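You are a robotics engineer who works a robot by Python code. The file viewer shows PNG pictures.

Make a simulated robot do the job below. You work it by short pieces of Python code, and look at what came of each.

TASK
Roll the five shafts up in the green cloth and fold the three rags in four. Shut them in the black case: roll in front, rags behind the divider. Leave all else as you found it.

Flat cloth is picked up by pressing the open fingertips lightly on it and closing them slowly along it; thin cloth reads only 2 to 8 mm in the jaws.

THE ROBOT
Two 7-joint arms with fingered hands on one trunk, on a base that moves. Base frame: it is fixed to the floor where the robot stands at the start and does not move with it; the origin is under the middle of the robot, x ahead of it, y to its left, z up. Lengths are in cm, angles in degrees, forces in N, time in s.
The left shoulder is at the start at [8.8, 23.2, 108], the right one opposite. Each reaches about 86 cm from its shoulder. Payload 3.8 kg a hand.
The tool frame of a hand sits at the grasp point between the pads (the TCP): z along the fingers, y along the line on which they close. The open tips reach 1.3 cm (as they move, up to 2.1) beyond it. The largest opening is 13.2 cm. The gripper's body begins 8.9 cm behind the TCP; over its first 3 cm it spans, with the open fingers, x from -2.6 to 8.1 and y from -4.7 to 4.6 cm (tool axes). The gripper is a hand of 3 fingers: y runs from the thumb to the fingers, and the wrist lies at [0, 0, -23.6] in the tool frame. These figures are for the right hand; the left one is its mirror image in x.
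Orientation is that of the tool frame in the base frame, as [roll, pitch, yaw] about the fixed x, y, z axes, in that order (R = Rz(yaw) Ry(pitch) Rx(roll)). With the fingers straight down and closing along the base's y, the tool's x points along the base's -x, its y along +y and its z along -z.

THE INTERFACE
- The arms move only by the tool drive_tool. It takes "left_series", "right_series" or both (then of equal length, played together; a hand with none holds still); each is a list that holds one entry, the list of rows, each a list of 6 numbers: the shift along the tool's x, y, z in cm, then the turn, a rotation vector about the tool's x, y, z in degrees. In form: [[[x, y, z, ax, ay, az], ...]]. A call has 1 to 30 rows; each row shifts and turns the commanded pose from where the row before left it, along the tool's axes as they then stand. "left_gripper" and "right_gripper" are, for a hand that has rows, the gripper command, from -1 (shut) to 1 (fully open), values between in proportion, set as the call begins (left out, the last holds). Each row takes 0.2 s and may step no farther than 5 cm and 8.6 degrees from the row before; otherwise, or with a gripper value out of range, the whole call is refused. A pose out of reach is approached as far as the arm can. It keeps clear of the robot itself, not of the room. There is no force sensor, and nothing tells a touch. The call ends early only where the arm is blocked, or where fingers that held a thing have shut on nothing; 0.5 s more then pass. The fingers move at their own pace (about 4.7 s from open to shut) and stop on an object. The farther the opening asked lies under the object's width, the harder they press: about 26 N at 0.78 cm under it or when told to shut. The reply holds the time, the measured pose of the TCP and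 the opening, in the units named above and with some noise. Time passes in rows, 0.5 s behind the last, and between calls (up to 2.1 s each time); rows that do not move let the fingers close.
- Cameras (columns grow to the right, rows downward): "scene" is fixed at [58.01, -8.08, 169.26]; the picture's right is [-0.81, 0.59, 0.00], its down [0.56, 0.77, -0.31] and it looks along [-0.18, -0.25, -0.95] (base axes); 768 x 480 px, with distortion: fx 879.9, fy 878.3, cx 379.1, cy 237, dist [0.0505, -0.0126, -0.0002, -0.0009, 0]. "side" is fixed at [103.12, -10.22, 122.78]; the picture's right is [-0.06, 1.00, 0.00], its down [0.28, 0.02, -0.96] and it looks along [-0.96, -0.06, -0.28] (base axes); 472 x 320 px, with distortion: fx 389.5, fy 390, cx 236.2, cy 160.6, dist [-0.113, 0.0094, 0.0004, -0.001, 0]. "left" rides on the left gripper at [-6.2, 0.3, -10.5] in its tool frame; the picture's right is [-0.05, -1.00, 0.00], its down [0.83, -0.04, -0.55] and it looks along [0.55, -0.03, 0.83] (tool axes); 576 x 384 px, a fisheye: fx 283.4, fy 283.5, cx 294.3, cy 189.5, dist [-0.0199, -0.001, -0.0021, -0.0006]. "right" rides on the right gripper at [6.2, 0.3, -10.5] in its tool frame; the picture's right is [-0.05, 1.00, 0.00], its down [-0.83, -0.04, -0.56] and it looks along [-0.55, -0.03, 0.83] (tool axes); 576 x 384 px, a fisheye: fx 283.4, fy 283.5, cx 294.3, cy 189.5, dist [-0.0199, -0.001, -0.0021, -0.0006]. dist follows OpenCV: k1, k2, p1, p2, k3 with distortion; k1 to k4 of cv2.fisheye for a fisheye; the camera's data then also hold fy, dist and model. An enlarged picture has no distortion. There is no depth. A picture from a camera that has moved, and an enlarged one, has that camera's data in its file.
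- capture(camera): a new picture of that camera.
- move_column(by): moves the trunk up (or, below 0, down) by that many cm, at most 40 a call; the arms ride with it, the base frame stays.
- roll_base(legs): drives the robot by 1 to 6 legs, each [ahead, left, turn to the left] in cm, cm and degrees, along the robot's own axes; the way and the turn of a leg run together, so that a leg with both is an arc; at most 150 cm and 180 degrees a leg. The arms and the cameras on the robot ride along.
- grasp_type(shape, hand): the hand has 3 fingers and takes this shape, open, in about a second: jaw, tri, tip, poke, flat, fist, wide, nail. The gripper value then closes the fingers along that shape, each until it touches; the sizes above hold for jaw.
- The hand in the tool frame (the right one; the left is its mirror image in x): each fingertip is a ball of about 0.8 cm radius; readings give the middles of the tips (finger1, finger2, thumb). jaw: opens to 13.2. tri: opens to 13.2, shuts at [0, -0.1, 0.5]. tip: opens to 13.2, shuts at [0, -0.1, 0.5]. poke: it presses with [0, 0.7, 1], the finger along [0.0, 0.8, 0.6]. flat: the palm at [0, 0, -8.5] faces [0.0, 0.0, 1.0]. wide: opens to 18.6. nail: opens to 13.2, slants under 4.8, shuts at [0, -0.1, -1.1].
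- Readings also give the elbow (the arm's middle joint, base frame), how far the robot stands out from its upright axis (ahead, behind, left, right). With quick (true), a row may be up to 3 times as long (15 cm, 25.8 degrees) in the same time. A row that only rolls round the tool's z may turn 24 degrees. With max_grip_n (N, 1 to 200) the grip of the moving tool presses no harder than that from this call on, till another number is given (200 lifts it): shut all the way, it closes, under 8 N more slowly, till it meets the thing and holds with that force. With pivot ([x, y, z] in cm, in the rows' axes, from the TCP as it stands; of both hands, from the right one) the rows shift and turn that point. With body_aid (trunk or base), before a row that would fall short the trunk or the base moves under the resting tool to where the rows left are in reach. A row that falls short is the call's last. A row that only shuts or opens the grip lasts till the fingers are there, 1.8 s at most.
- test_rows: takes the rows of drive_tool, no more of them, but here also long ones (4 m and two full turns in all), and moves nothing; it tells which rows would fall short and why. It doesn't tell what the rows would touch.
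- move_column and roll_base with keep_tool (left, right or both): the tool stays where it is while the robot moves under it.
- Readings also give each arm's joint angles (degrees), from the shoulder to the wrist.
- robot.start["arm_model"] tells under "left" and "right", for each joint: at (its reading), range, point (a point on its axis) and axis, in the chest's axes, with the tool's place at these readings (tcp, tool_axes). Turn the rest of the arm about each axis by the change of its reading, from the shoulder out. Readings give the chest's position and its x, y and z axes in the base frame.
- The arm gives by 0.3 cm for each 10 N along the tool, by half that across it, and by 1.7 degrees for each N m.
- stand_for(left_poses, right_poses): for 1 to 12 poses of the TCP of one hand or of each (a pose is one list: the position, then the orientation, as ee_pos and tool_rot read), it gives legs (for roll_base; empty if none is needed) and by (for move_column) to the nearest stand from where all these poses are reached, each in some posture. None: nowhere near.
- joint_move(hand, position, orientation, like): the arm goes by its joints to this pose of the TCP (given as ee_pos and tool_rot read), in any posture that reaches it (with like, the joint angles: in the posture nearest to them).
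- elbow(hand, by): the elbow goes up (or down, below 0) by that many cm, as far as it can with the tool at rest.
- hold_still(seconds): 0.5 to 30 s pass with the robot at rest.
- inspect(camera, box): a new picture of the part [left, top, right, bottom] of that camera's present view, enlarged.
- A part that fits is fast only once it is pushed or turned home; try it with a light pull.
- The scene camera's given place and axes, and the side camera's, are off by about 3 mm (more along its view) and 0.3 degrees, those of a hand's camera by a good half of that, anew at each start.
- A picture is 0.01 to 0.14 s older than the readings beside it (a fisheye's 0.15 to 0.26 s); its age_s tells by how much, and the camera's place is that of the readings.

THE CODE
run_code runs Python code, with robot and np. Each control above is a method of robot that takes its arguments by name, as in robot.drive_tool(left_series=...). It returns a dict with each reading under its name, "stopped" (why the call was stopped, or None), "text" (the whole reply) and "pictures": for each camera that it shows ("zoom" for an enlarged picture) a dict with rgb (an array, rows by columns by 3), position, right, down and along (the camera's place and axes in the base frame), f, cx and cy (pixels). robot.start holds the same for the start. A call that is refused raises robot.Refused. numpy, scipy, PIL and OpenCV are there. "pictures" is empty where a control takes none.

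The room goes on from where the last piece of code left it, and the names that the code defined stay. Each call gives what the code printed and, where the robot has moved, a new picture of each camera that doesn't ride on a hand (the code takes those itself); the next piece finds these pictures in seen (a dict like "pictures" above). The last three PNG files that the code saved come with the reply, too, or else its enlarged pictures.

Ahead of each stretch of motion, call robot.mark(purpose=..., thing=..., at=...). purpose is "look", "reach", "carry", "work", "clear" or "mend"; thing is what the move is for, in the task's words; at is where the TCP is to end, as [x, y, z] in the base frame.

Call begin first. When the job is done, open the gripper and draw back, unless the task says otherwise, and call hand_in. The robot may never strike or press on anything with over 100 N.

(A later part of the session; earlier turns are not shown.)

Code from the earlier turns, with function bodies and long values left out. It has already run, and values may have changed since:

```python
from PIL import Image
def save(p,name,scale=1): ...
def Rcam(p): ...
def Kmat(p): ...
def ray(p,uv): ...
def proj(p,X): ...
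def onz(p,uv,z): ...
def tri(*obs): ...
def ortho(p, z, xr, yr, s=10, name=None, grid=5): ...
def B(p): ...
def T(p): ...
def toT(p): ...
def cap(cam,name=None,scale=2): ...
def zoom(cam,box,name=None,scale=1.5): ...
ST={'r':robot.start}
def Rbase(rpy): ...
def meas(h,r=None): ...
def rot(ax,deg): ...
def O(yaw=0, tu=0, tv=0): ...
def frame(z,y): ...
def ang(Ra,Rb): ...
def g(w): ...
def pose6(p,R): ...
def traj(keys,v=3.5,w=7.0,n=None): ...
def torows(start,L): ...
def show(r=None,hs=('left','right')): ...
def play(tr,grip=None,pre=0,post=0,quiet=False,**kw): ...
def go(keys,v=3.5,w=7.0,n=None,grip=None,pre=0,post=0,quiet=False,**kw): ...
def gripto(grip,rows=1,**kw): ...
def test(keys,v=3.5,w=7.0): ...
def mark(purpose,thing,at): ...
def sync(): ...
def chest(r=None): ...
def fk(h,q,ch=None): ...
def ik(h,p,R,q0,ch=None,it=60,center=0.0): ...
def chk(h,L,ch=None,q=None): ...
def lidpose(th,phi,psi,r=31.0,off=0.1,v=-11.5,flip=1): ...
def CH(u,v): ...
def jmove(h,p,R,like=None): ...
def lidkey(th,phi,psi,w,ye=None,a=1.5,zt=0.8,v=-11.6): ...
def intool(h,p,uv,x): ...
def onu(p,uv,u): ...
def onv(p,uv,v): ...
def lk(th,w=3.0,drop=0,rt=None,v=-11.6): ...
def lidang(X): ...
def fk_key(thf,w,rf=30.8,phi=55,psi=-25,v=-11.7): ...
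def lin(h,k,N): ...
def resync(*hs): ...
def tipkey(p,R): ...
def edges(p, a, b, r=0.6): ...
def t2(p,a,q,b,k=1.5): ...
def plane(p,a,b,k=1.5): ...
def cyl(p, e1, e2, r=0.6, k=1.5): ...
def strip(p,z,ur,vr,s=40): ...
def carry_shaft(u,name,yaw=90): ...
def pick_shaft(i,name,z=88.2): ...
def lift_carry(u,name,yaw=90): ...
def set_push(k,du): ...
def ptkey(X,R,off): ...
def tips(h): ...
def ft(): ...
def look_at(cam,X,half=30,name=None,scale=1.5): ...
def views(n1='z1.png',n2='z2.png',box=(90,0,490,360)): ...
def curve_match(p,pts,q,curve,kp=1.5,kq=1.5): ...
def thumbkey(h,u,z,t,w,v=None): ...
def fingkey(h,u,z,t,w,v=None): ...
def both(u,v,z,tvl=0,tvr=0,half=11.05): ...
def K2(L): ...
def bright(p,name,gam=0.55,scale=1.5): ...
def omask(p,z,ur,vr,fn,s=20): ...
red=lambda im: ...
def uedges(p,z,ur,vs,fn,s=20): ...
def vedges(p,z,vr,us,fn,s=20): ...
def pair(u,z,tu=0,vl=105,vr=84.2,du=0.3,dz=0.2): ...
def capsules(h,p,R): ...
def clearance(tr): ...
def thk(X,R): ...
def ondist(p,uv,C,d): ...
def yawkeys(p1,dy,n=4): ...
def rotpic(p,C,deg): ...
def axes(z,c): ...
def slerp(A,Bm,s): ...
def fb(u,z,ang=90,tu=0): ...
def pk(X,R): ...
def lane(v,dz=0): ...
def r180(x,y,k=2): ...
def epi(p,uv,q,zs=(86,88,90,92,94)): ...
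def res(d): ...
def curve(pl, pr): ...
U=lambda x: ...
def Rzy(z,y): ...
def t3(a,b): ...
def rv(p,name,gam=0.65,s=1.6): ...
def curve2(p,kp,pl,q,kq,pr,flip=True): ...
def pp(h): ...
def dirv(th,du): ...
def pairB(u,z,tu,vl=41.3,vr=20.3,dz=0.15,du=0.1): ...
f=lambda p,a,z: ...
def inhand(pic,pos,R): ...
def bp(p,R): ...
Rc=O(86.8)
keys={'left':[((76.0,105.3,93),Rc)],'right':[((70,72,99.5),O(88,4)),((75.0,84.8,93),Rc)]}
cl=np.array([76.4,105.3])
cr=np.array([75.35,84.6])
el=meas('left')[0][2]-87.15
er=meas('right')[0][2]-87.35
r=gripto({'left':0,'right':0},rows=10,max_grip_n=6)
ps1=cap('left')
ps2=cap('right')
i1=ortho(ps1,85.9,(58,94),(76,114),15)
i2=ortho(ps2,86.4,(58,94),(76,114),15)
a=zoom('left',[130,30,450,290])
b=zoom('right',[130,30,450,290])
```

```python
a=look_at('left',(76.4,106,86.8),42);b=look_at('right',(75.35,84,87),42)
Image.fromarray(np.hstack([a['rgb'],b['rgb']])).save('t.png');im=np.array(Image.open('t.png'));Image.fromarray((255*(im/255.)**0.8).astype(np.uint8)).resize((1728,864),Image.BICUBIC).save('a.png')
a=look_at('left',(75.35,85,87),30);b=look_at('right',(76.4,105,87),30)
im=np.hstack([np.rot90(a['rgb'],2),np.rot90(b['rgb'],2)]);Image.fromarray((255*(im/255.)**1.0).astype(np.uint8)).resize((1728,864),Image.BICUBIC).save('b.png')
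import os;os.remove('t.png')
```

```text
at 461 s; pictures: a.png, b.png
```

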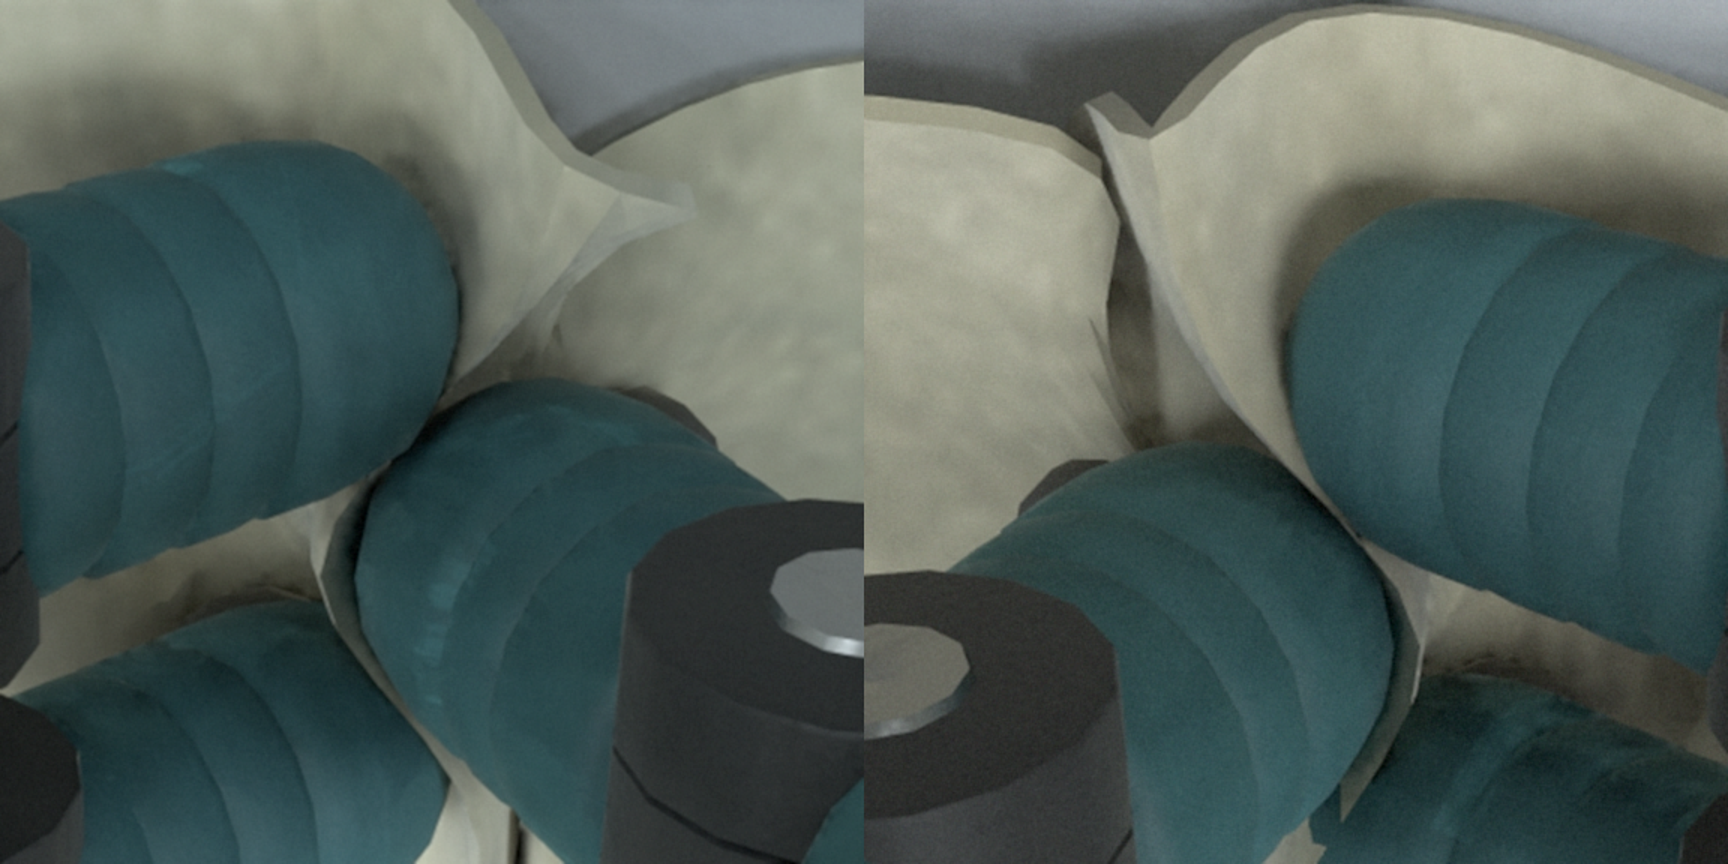

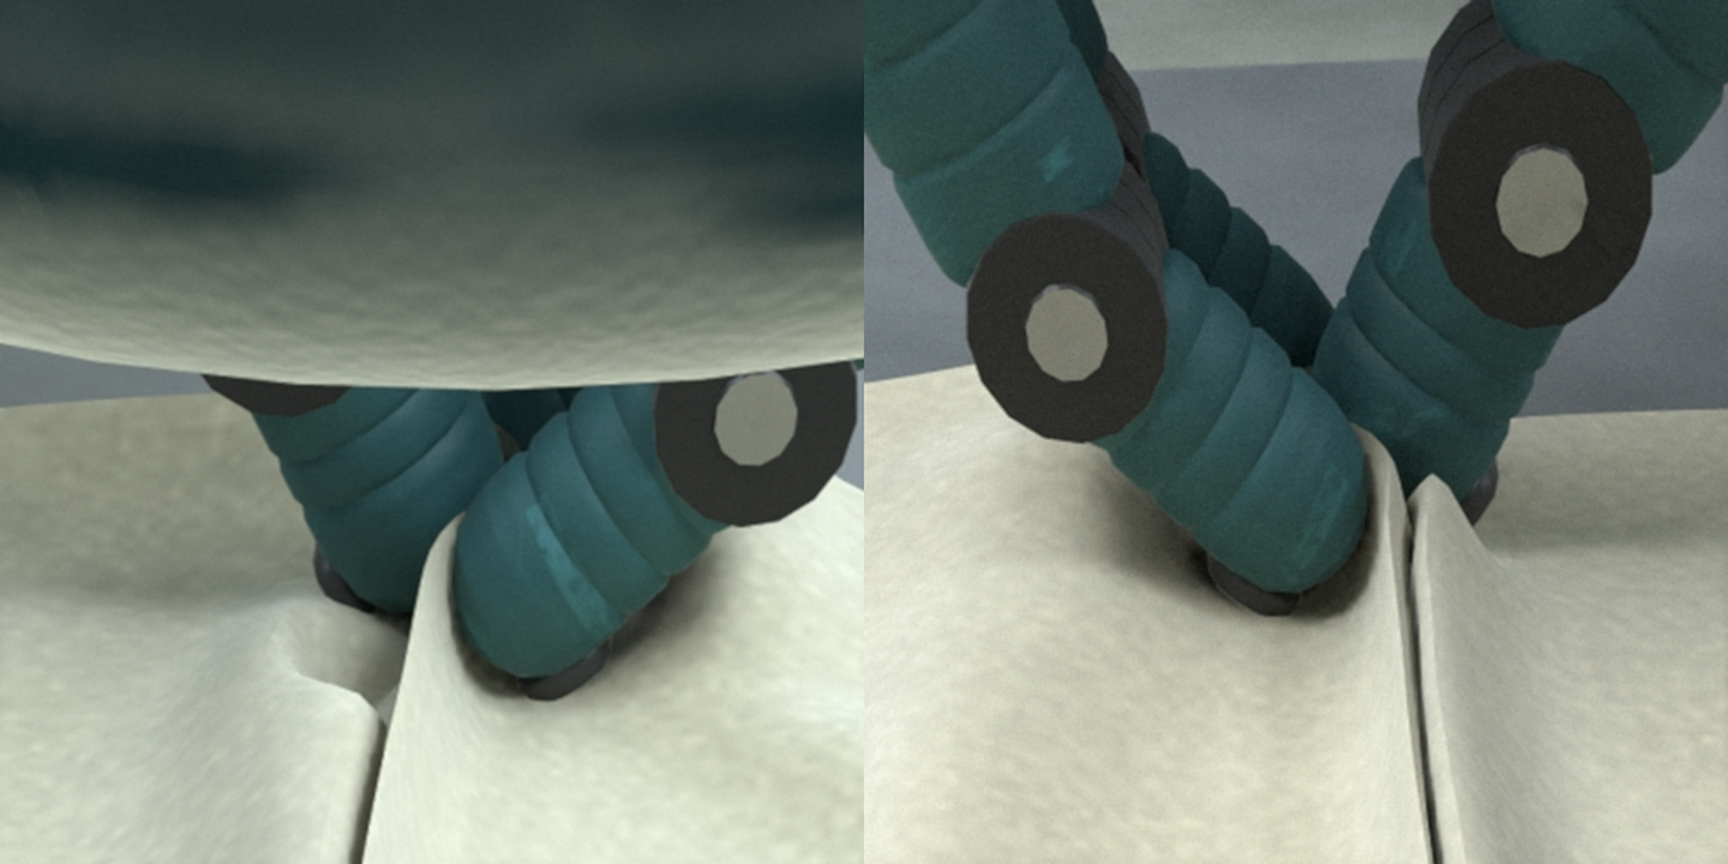

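```python
mark('mend','cream rag',(75.35,84.6,87.35))
r=gripto({'left':4.1,'right':4.1},rows=8)
ps1=cap('left');ps2=cap('right')
i1=ortho(ps1,85.9,(58,94),(76,114),15);i2=ortho(ps2,86.4,(58,94),(76,114),15)
Image.fromarray(np.hstack([i1,i2])).save('a.png')
a=zoom('left',[130,30,450,290]);b=zoom('right',[130,30,450,290]);Image.fromarray(np.hstack([a['rgb'],b['rgb']])).save('b.png')
```

```text
left p [ 76.39 105.34  87.25] err [-0.01  0.04  0.1 ] aerr 0.3 w 4.07 q [126.9, 59.9, -102.3, 73.7, -68.5, 78.1, 33.1] elb [ 51. 121. 116.]
right p [75.33 84.71 87.49] err [-0.02  0.11  0.14] aerr 0.2 w 3.17 q [129.2, 26.5, -95.7, 53.7, -68.4, 82.6, 54.9] elb [ 55.  63. 114.]
t 464.1 stopped None chest [ 18.61  82.98 106.69]
at 464 s; pictures: scene, side, a.png, b.png
```

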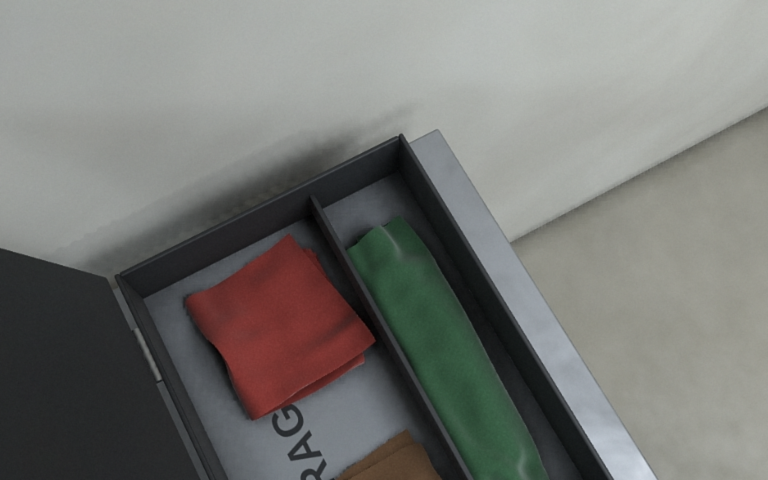

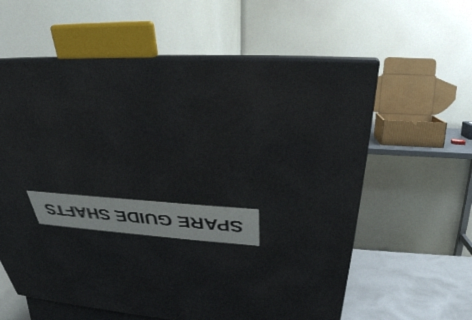

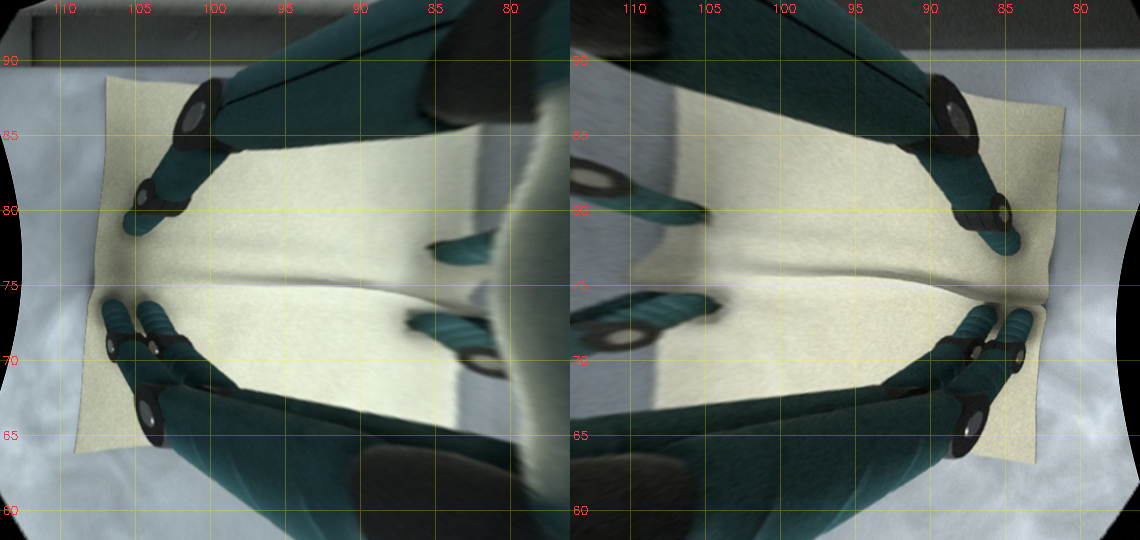

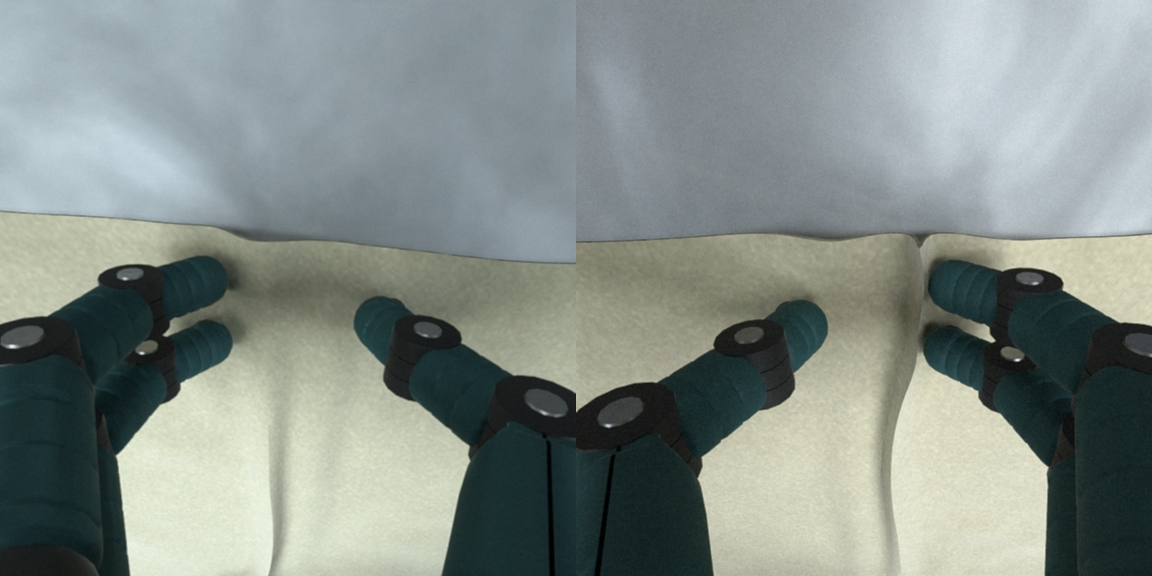

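```python
a=look_at('left',(76,106,86.3),62);b=look_at('right',(75,83.5,86.6),62)
im=np.hstack([a['rgb'],b['rgb']]);Image.fromarray((255*(im/255.)**1.2).astype(np.uint8)).resize((1728,864),Image.BICUBIC).save('a.png')
a=look_at('left',(75,88,86.5),42);b=look_at('right',(76,101,86.5),42)
im=np.hstack([np.rot90(a['rgb'],2),np.rot90(b['rgb'],2)]);Image.fromarray((255*(im/255.)**1.6).astype(np.uint8)).resize((1728,864),Image.BICUBIC).save('b.png')
r=ST['r'];print([T(t).round(2) for t in r['left_fingertips']],[T(t).round(2) for t in r['right_fingertips']])
```

```text
[array([-1.58,  2.62,  0.42]), array([0.83, 2.89, 0.52]), array([ 0.43, -2.86,  0.48])] [array([0.91, 2.34, 0.52]), array([-1.52,  2.02,  0.42]), array([ 0.29, -2.47,  0.43])]
at 464 s; pictures: a.png, b.png
```

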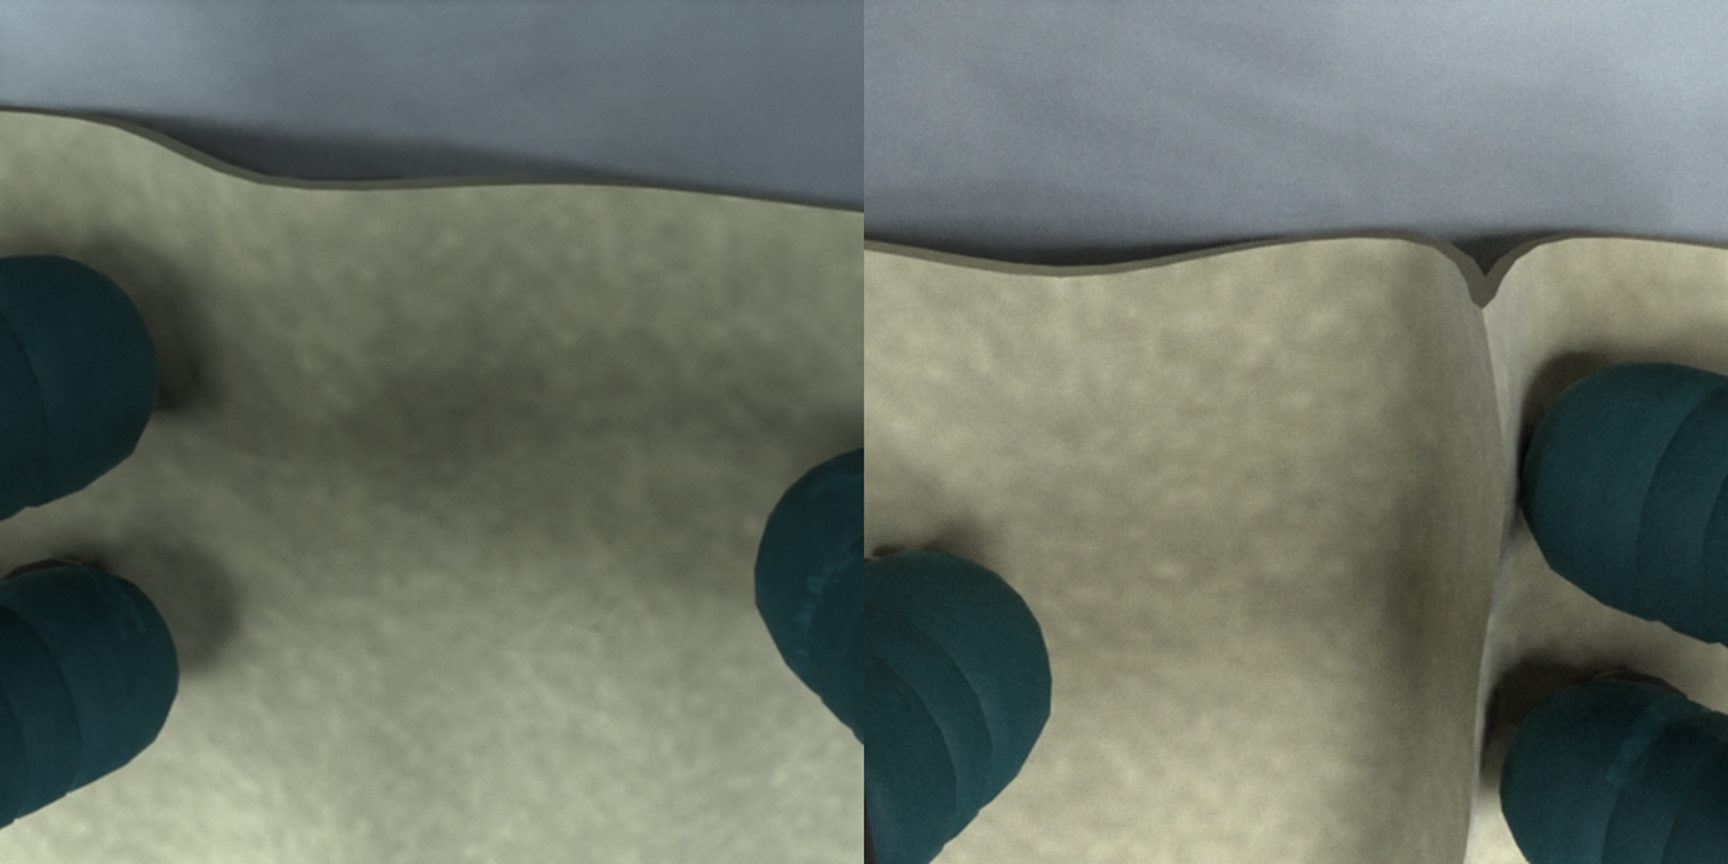

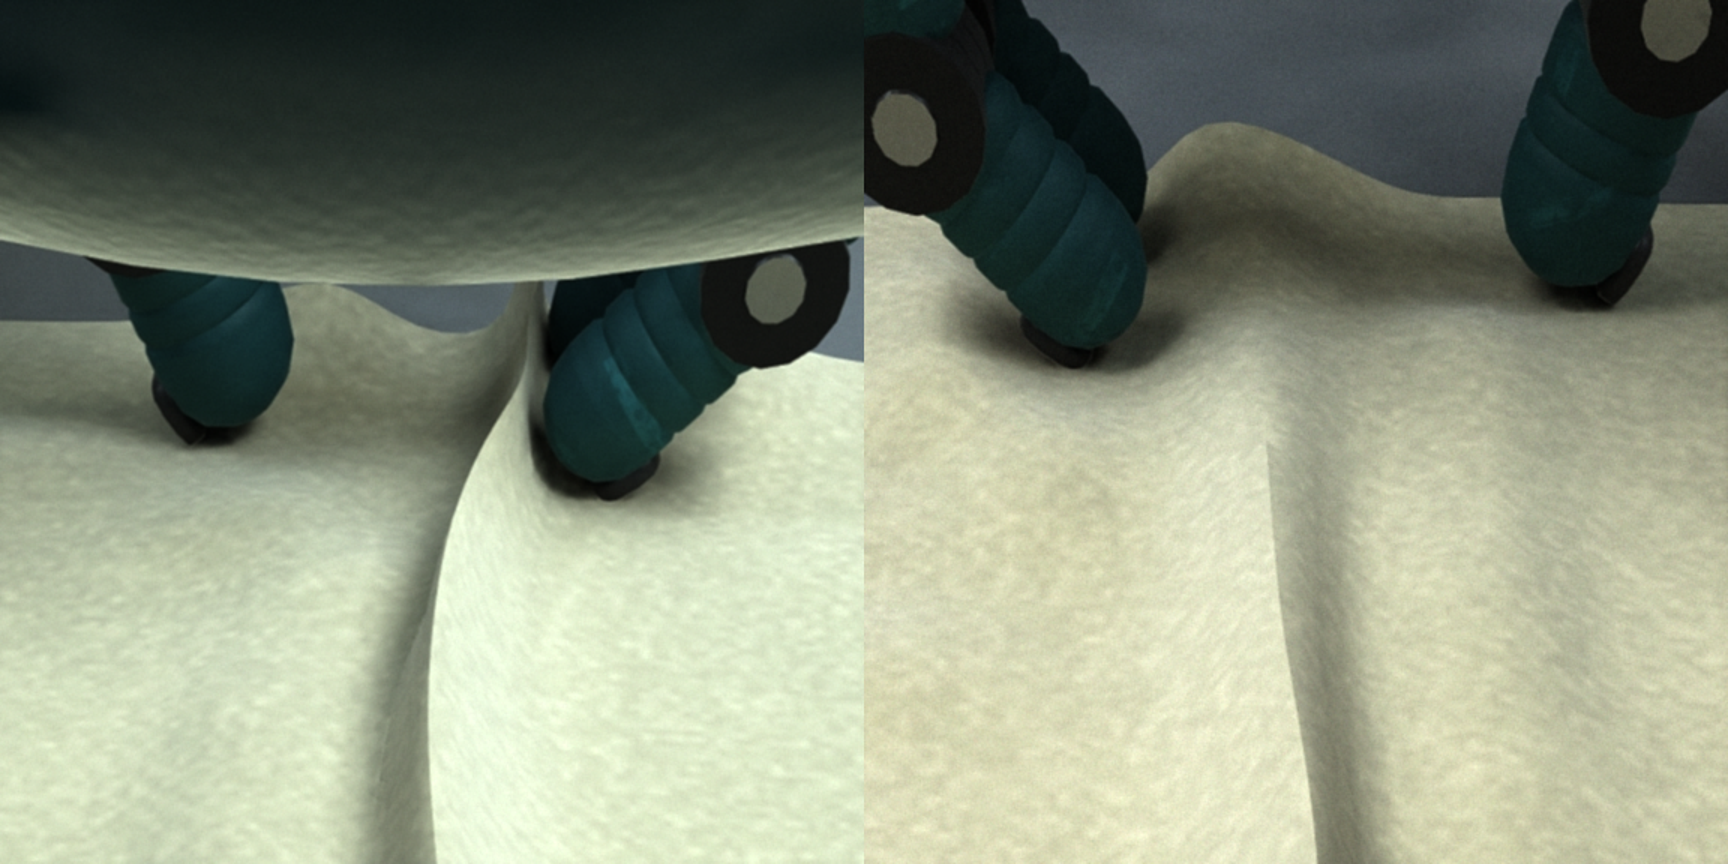

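```python
r=go({'left':[((*cl,87.2),Rc)],'right':[((*cr,87.43),Rc)]},n=[1],grip={'left':1.7,'right':1.5},post=7)
a=look_at('left',(76,106,86.3),62);b=look_at('right',(75,83.5,86.6),62)
im=np.hstack([a['rgb'],b['rgb']]);Image.fromarray((255*(im/255.)**1.2).astype(np.uint8)).resize((1440,720),Image.BICUBIC).save('a.png')
a=look_at('left',(75,88,86.5),42);b=look_at('right',(76,101,86.5),42)
im=np.hstack([np.rot90(a['rgb'],2),np.rot90(b['rgb'],2)]);Image.fromarray((255*(im/255.)**1.6).astype(np.uint8)).resize((1440,720),Image.BICUBIC).save('b.png')
```

```text
STOPPED time: 465.9
left_ee_pos: [89.48, 94.47, 87.2]
left_tool_rot: [179.8, -0.3, -100.7]
left_gripper_width: 1.66
left_shape: tri
left_fingertips: [[-1.17, 1.49, 0.41], [1.22, 1.47, 0.5], [0.05, -1.6, 0.45]]
left_joint angles: [126.9, 60.1, -102.3, 73.9, -68.6, 78.0, 33.3]
left_elbow: [66.6, 113.03, 116.0]
right_ee_pos: [85.75, 74.13, 87.44]
right_tool_rot: [180.0, -0.2, -100.8]
right_gripper_width: 1.33
right_shape: jaw
right_fingertips: [[1.2, 1.21, 0.4], [-1.26, 1.04, 0.39], [-0.03, -1.18, 0.27]]
right_joint angles: [129.1, 26.5, -95.8, 53.8, -68.4, 82.5, 54.9]
right_elbow: [62.6, 55.51, 113.9]
left joints allow a turn about the tool's z of: [200.0, -150.0]
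right joints allow a turn about the tool's z of: [120.0, -220.0]
trunk travel left (down, up): [-36.8, 11.4]
robot x, y, heading: [25.3, 79.89, -7.9]
stands out: [68.0, 28.0, 46.0, 30.0]
chest position: [29.32, 79.84, 106.69]
chest axes: [[0.8792, -0.12, -0.4612], [0.1353, 0.9908, 0.0], [0.4569, -0.0624, 0.8873]]
stopped in row 4 (left hand): the held thing left the tool; the commanded pose is now the measured one
left p [ 76.38 105.34  87.2 ] err [-0.02  0.04  0.  ] aerr 0.4 w 1.66 q [126.9, 60.1, -102.3, 73.9, -68.6, 78.0, 33.3] elb [ 51. 121. 116.]
right p [75.34 84.69 87.44] err [-0.01  0.09  0.01] aerr 0.2 w 1.33 q [129.1, 26.5, -95.8, 53.8, -68.4, 82.5, 54.9] elb [ 55.  63. 114.]
t 465.9 stopped stopped in row 4 (left hand): the held thing left the tool; the commanded pose is now the measured one chest [ 18.65  82.98 106.69]
Traceback (most recent call last):
  File "code218", line 1, in <module>
    r=go({'left':[((*cl,87.2),Rc)],'right':[((*cr,87.43),Rc)]},n=[1],grip={'left':1.7,'right':1.5},post=7)
  File "code9", line 76, in go
    return play(traj(keys,v,w,n),grip,pre,post,quiet,**kw)
  File "code9", line 72, in play
    raise RuntimeError('stopped')
RuntimeError: stopped
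at 466 s; pictures: scene, side
```

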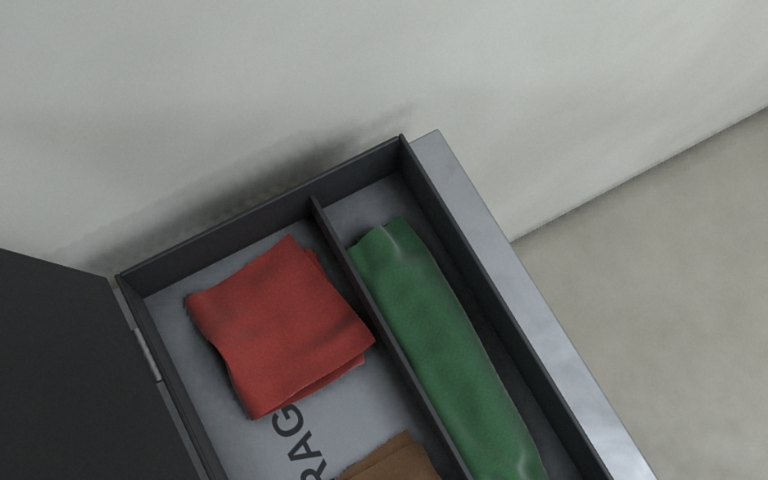

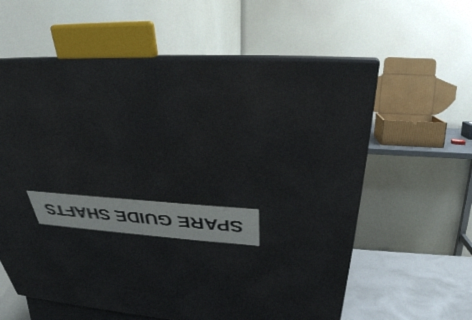

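```python
def ridge():
    a=look_at('left',(76,106,86.3),62);b=look_at('right',(75,83.5,86.6),62)
    im=np.hstack([a['rgb'],b['rgb']]);Image.fromarray((255*(im/255.)**1.2).astype(np.uint8)).resize((1440,720),Image.BICUBIC).save('a.png')
    a=look_at('left',(75,88,86.5),42);b=look_at('right',(76,101,86.5),42)
    im=np.hstack([np.rot90(a['rgb'],2),np.rot90(b['rgb'],2)]);Image.fromarray((255*(im/255.)**1.6).astype(np.uint8)).resize((1440,720),Image.BICUBIC).save('b.png')
    ps1=cap('left');ps2=cap('right')
    i1=ortho(ps1,85.9,(58,94),(76,114),15);i2=ortho(ps2,86.4,(58,94),(76,114),15)
    Image.fromarray(np.hstack([i1,i2])).save('c.png')
ridge()
```

```text
at 466 s; pictures: a.png, b.png, c.png
```

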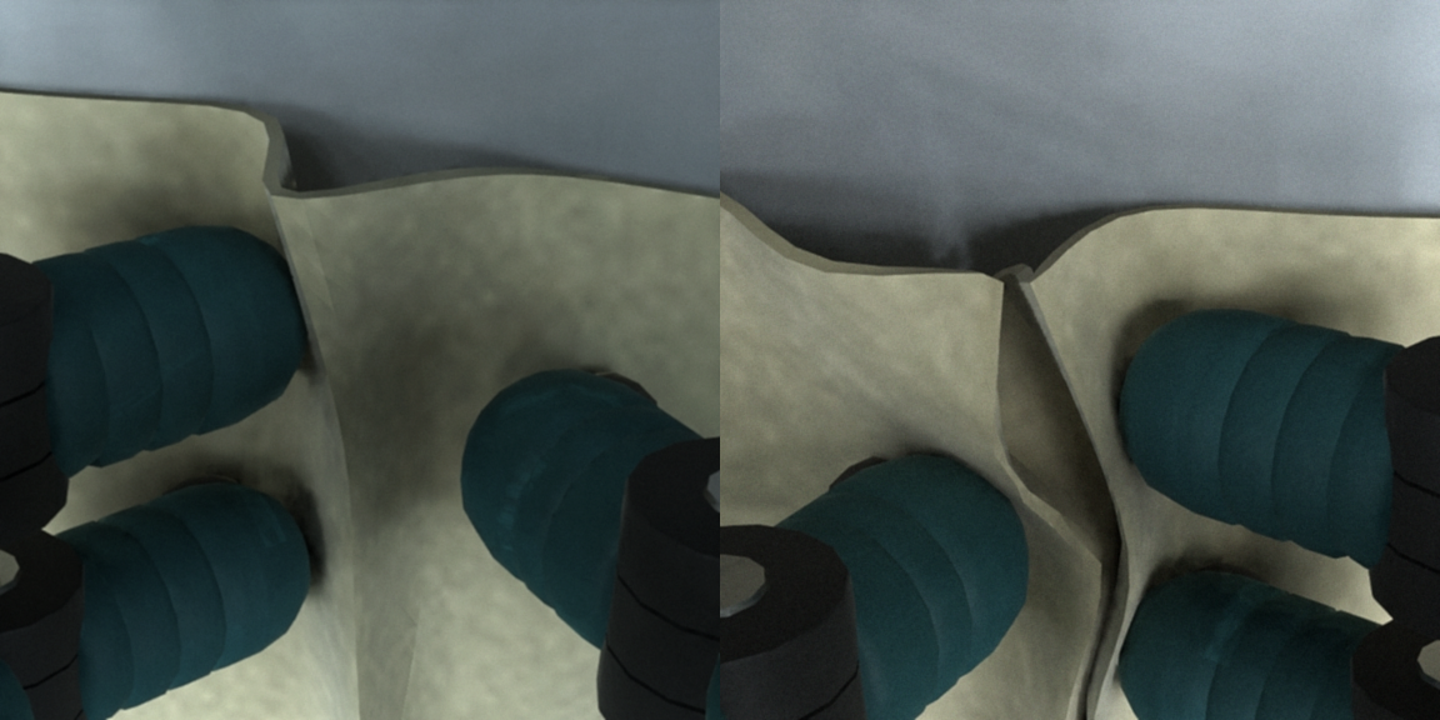

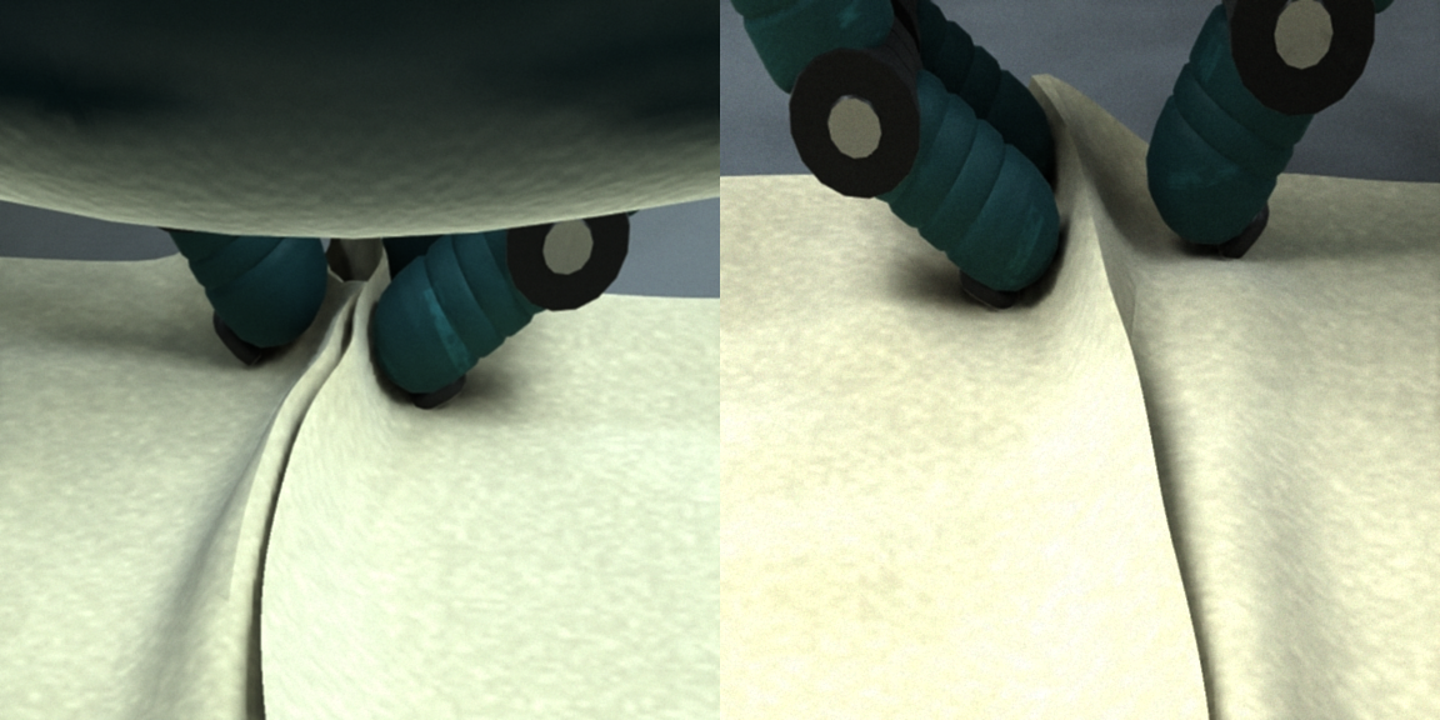

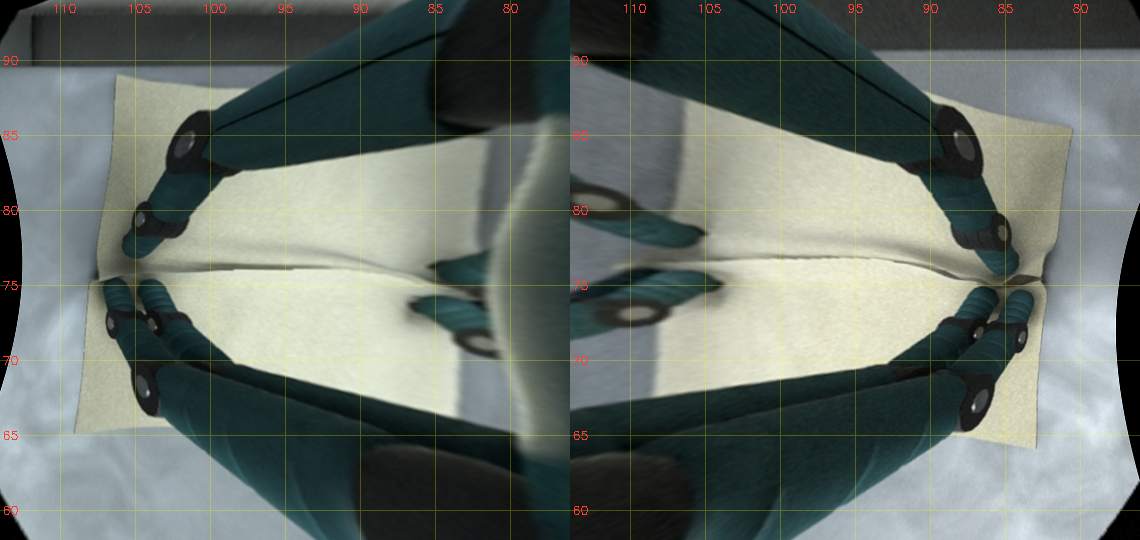

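```python
mark('work','cream rag',(66,78.8,88.9))
r=go({'left':[((*cl,87.1),Rc)],'right':[((*cr,87.38),Rc)]},n=[1],grip={'left':0,'right':0},post=6,max_grip_n=6)
ridge()
```

```text
left p [ 76.47 105.25  87.35] err [ 0.07 -0.05  0.25] aerr 0.3 w 0.0 q [127.2, 59.9, -102.4, 74.1, -69.0, 78.0, 33.7] elb [ 51. 121. 116.]
right p [75.34 84.55 87.39] err [-0.01 -0.05  0.01] aerr 0.2 w 0.47 q [129.1, 26.7, -95.8, 53.9, -68.4, 82.4, 54.9] elb [ 55.  63. 114.]
t 467.6 stopped None chest [ 18.62  82.98 106.69]
at 468 s; pictures: scene, side, a.png, b.png, c.png
```

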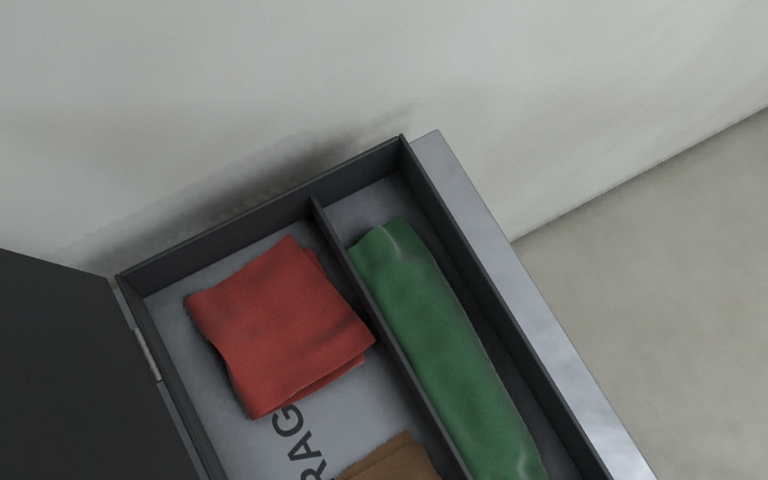

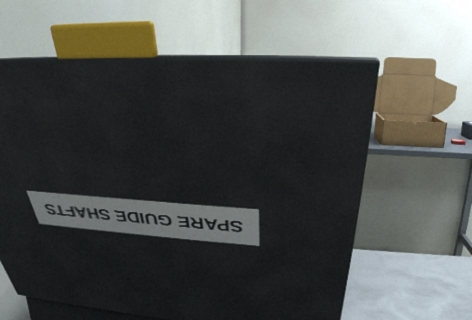

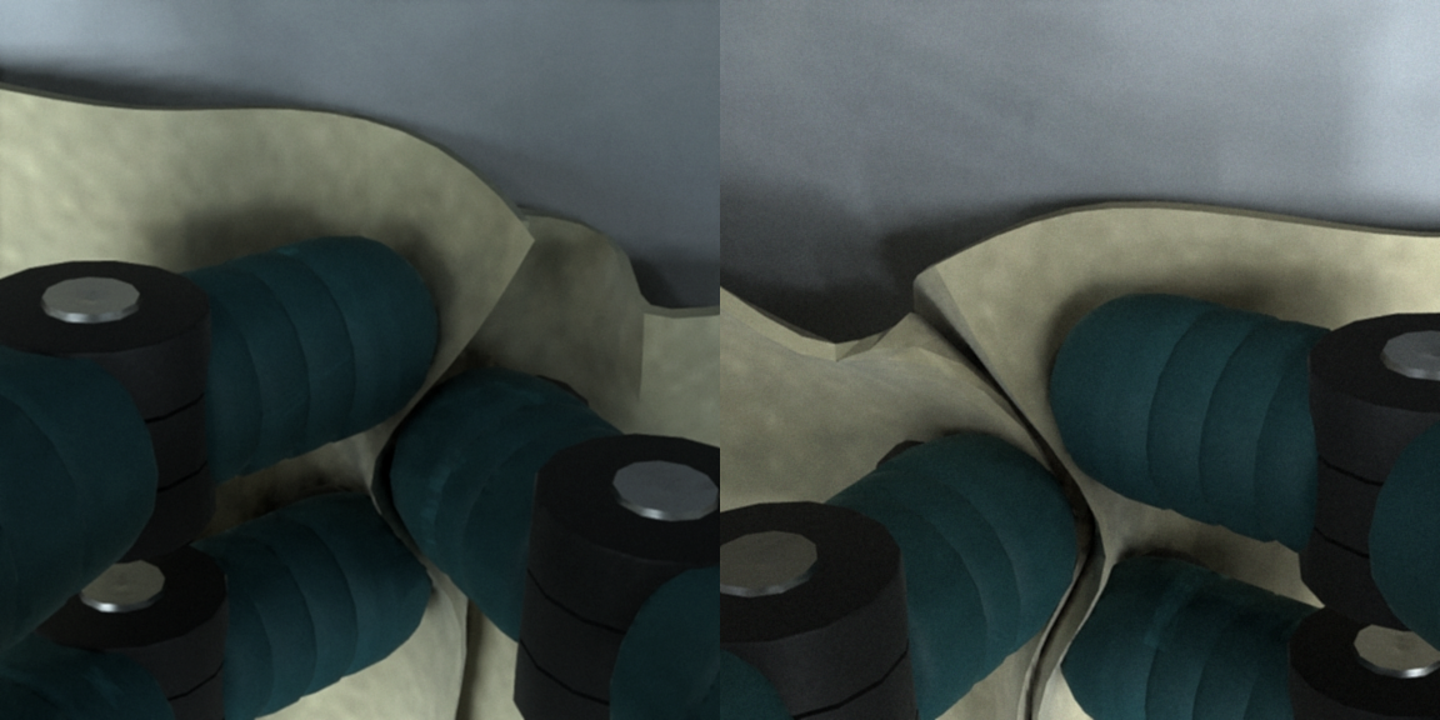

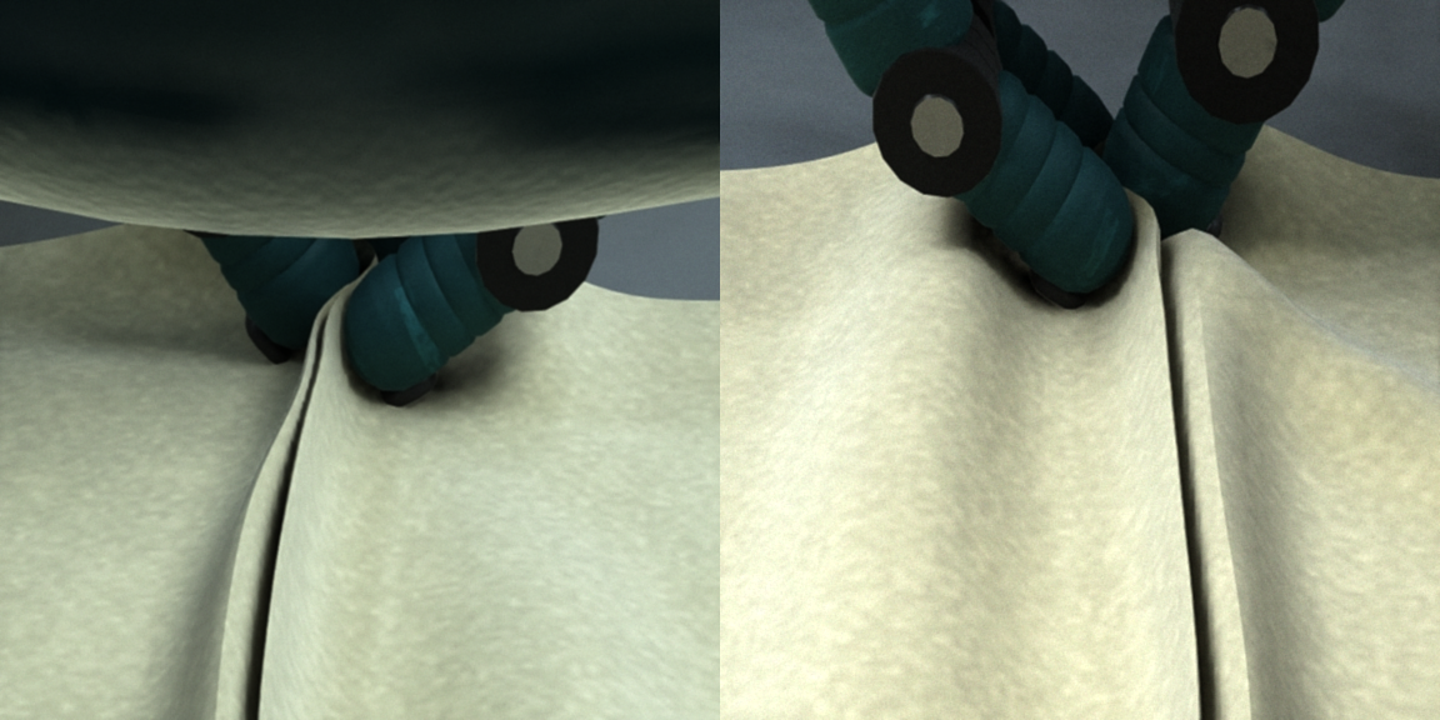

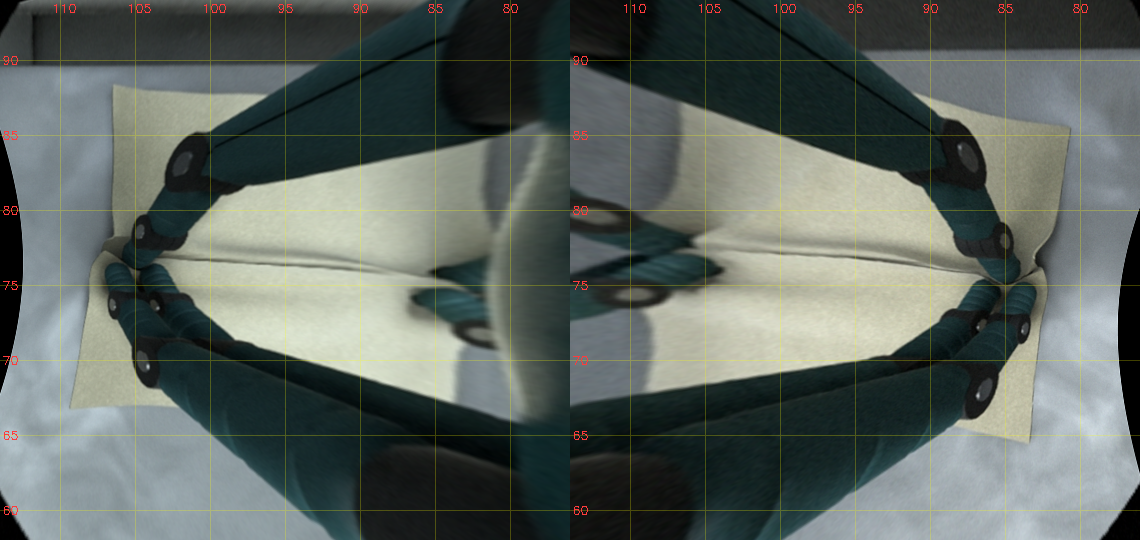

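```python
Kc=[(((76.3,105.2,90),Rc),((75.3,84.6,90.2),Rc)),(((75,104.7,95),O(87,2)),((74.2,84.1,95.2),O(87,2))),(((71,103.3,101),O(88,4)),((70.5,82.7,101.2),O(88,4)))]
r=go(K2(Kc[:1]),v=0.8)
a=look_at('left',(76.3,106,89),62);b=look_at('right',(75.3,83.5,89.3),62)
im=np.hstack([a['rgb'],b['rgb']]);Image.fromarray((255*(im/255.)**1.1).astype(np.uint8)).resize((1440,720),Image.BICUBIC).save('a.png')
a=look_at('left',(75,86,88.5),42);b=look_at('right',(76,103,88.5),42)
im=np.hstack([np.rot90(a['rgb'],2),np.rot90(b['rgb'],2)]);Image.fromarray((255*(im/255.)**1.6).astype(np.uint8)).resize((1440,720),Image.BICUBIC).save('b.png')
```

```text
left p [ 76.32 105.21  90.06] err [0.02 0.01 0.06] aerr 0.2 w 0.0 q [129.4, 60.4, -101.4, 73.6, -68.2, 81.2, 33.4] elb [ 51. 121. 117.]
right p [75.28 84.56 90.19] err [-0.02 -0.04 -0.01] aerr 0.2 w 0.43 q [131.3, 27.2, -94.8, 53.2, -67.5, 85.1, 54.4] elb [ 55.  63. 115.]
t 468.8 stopped None chest [ 18.64  82.98 106.69]
at 469 s; pictures: scene, side, a.png, b.png
```

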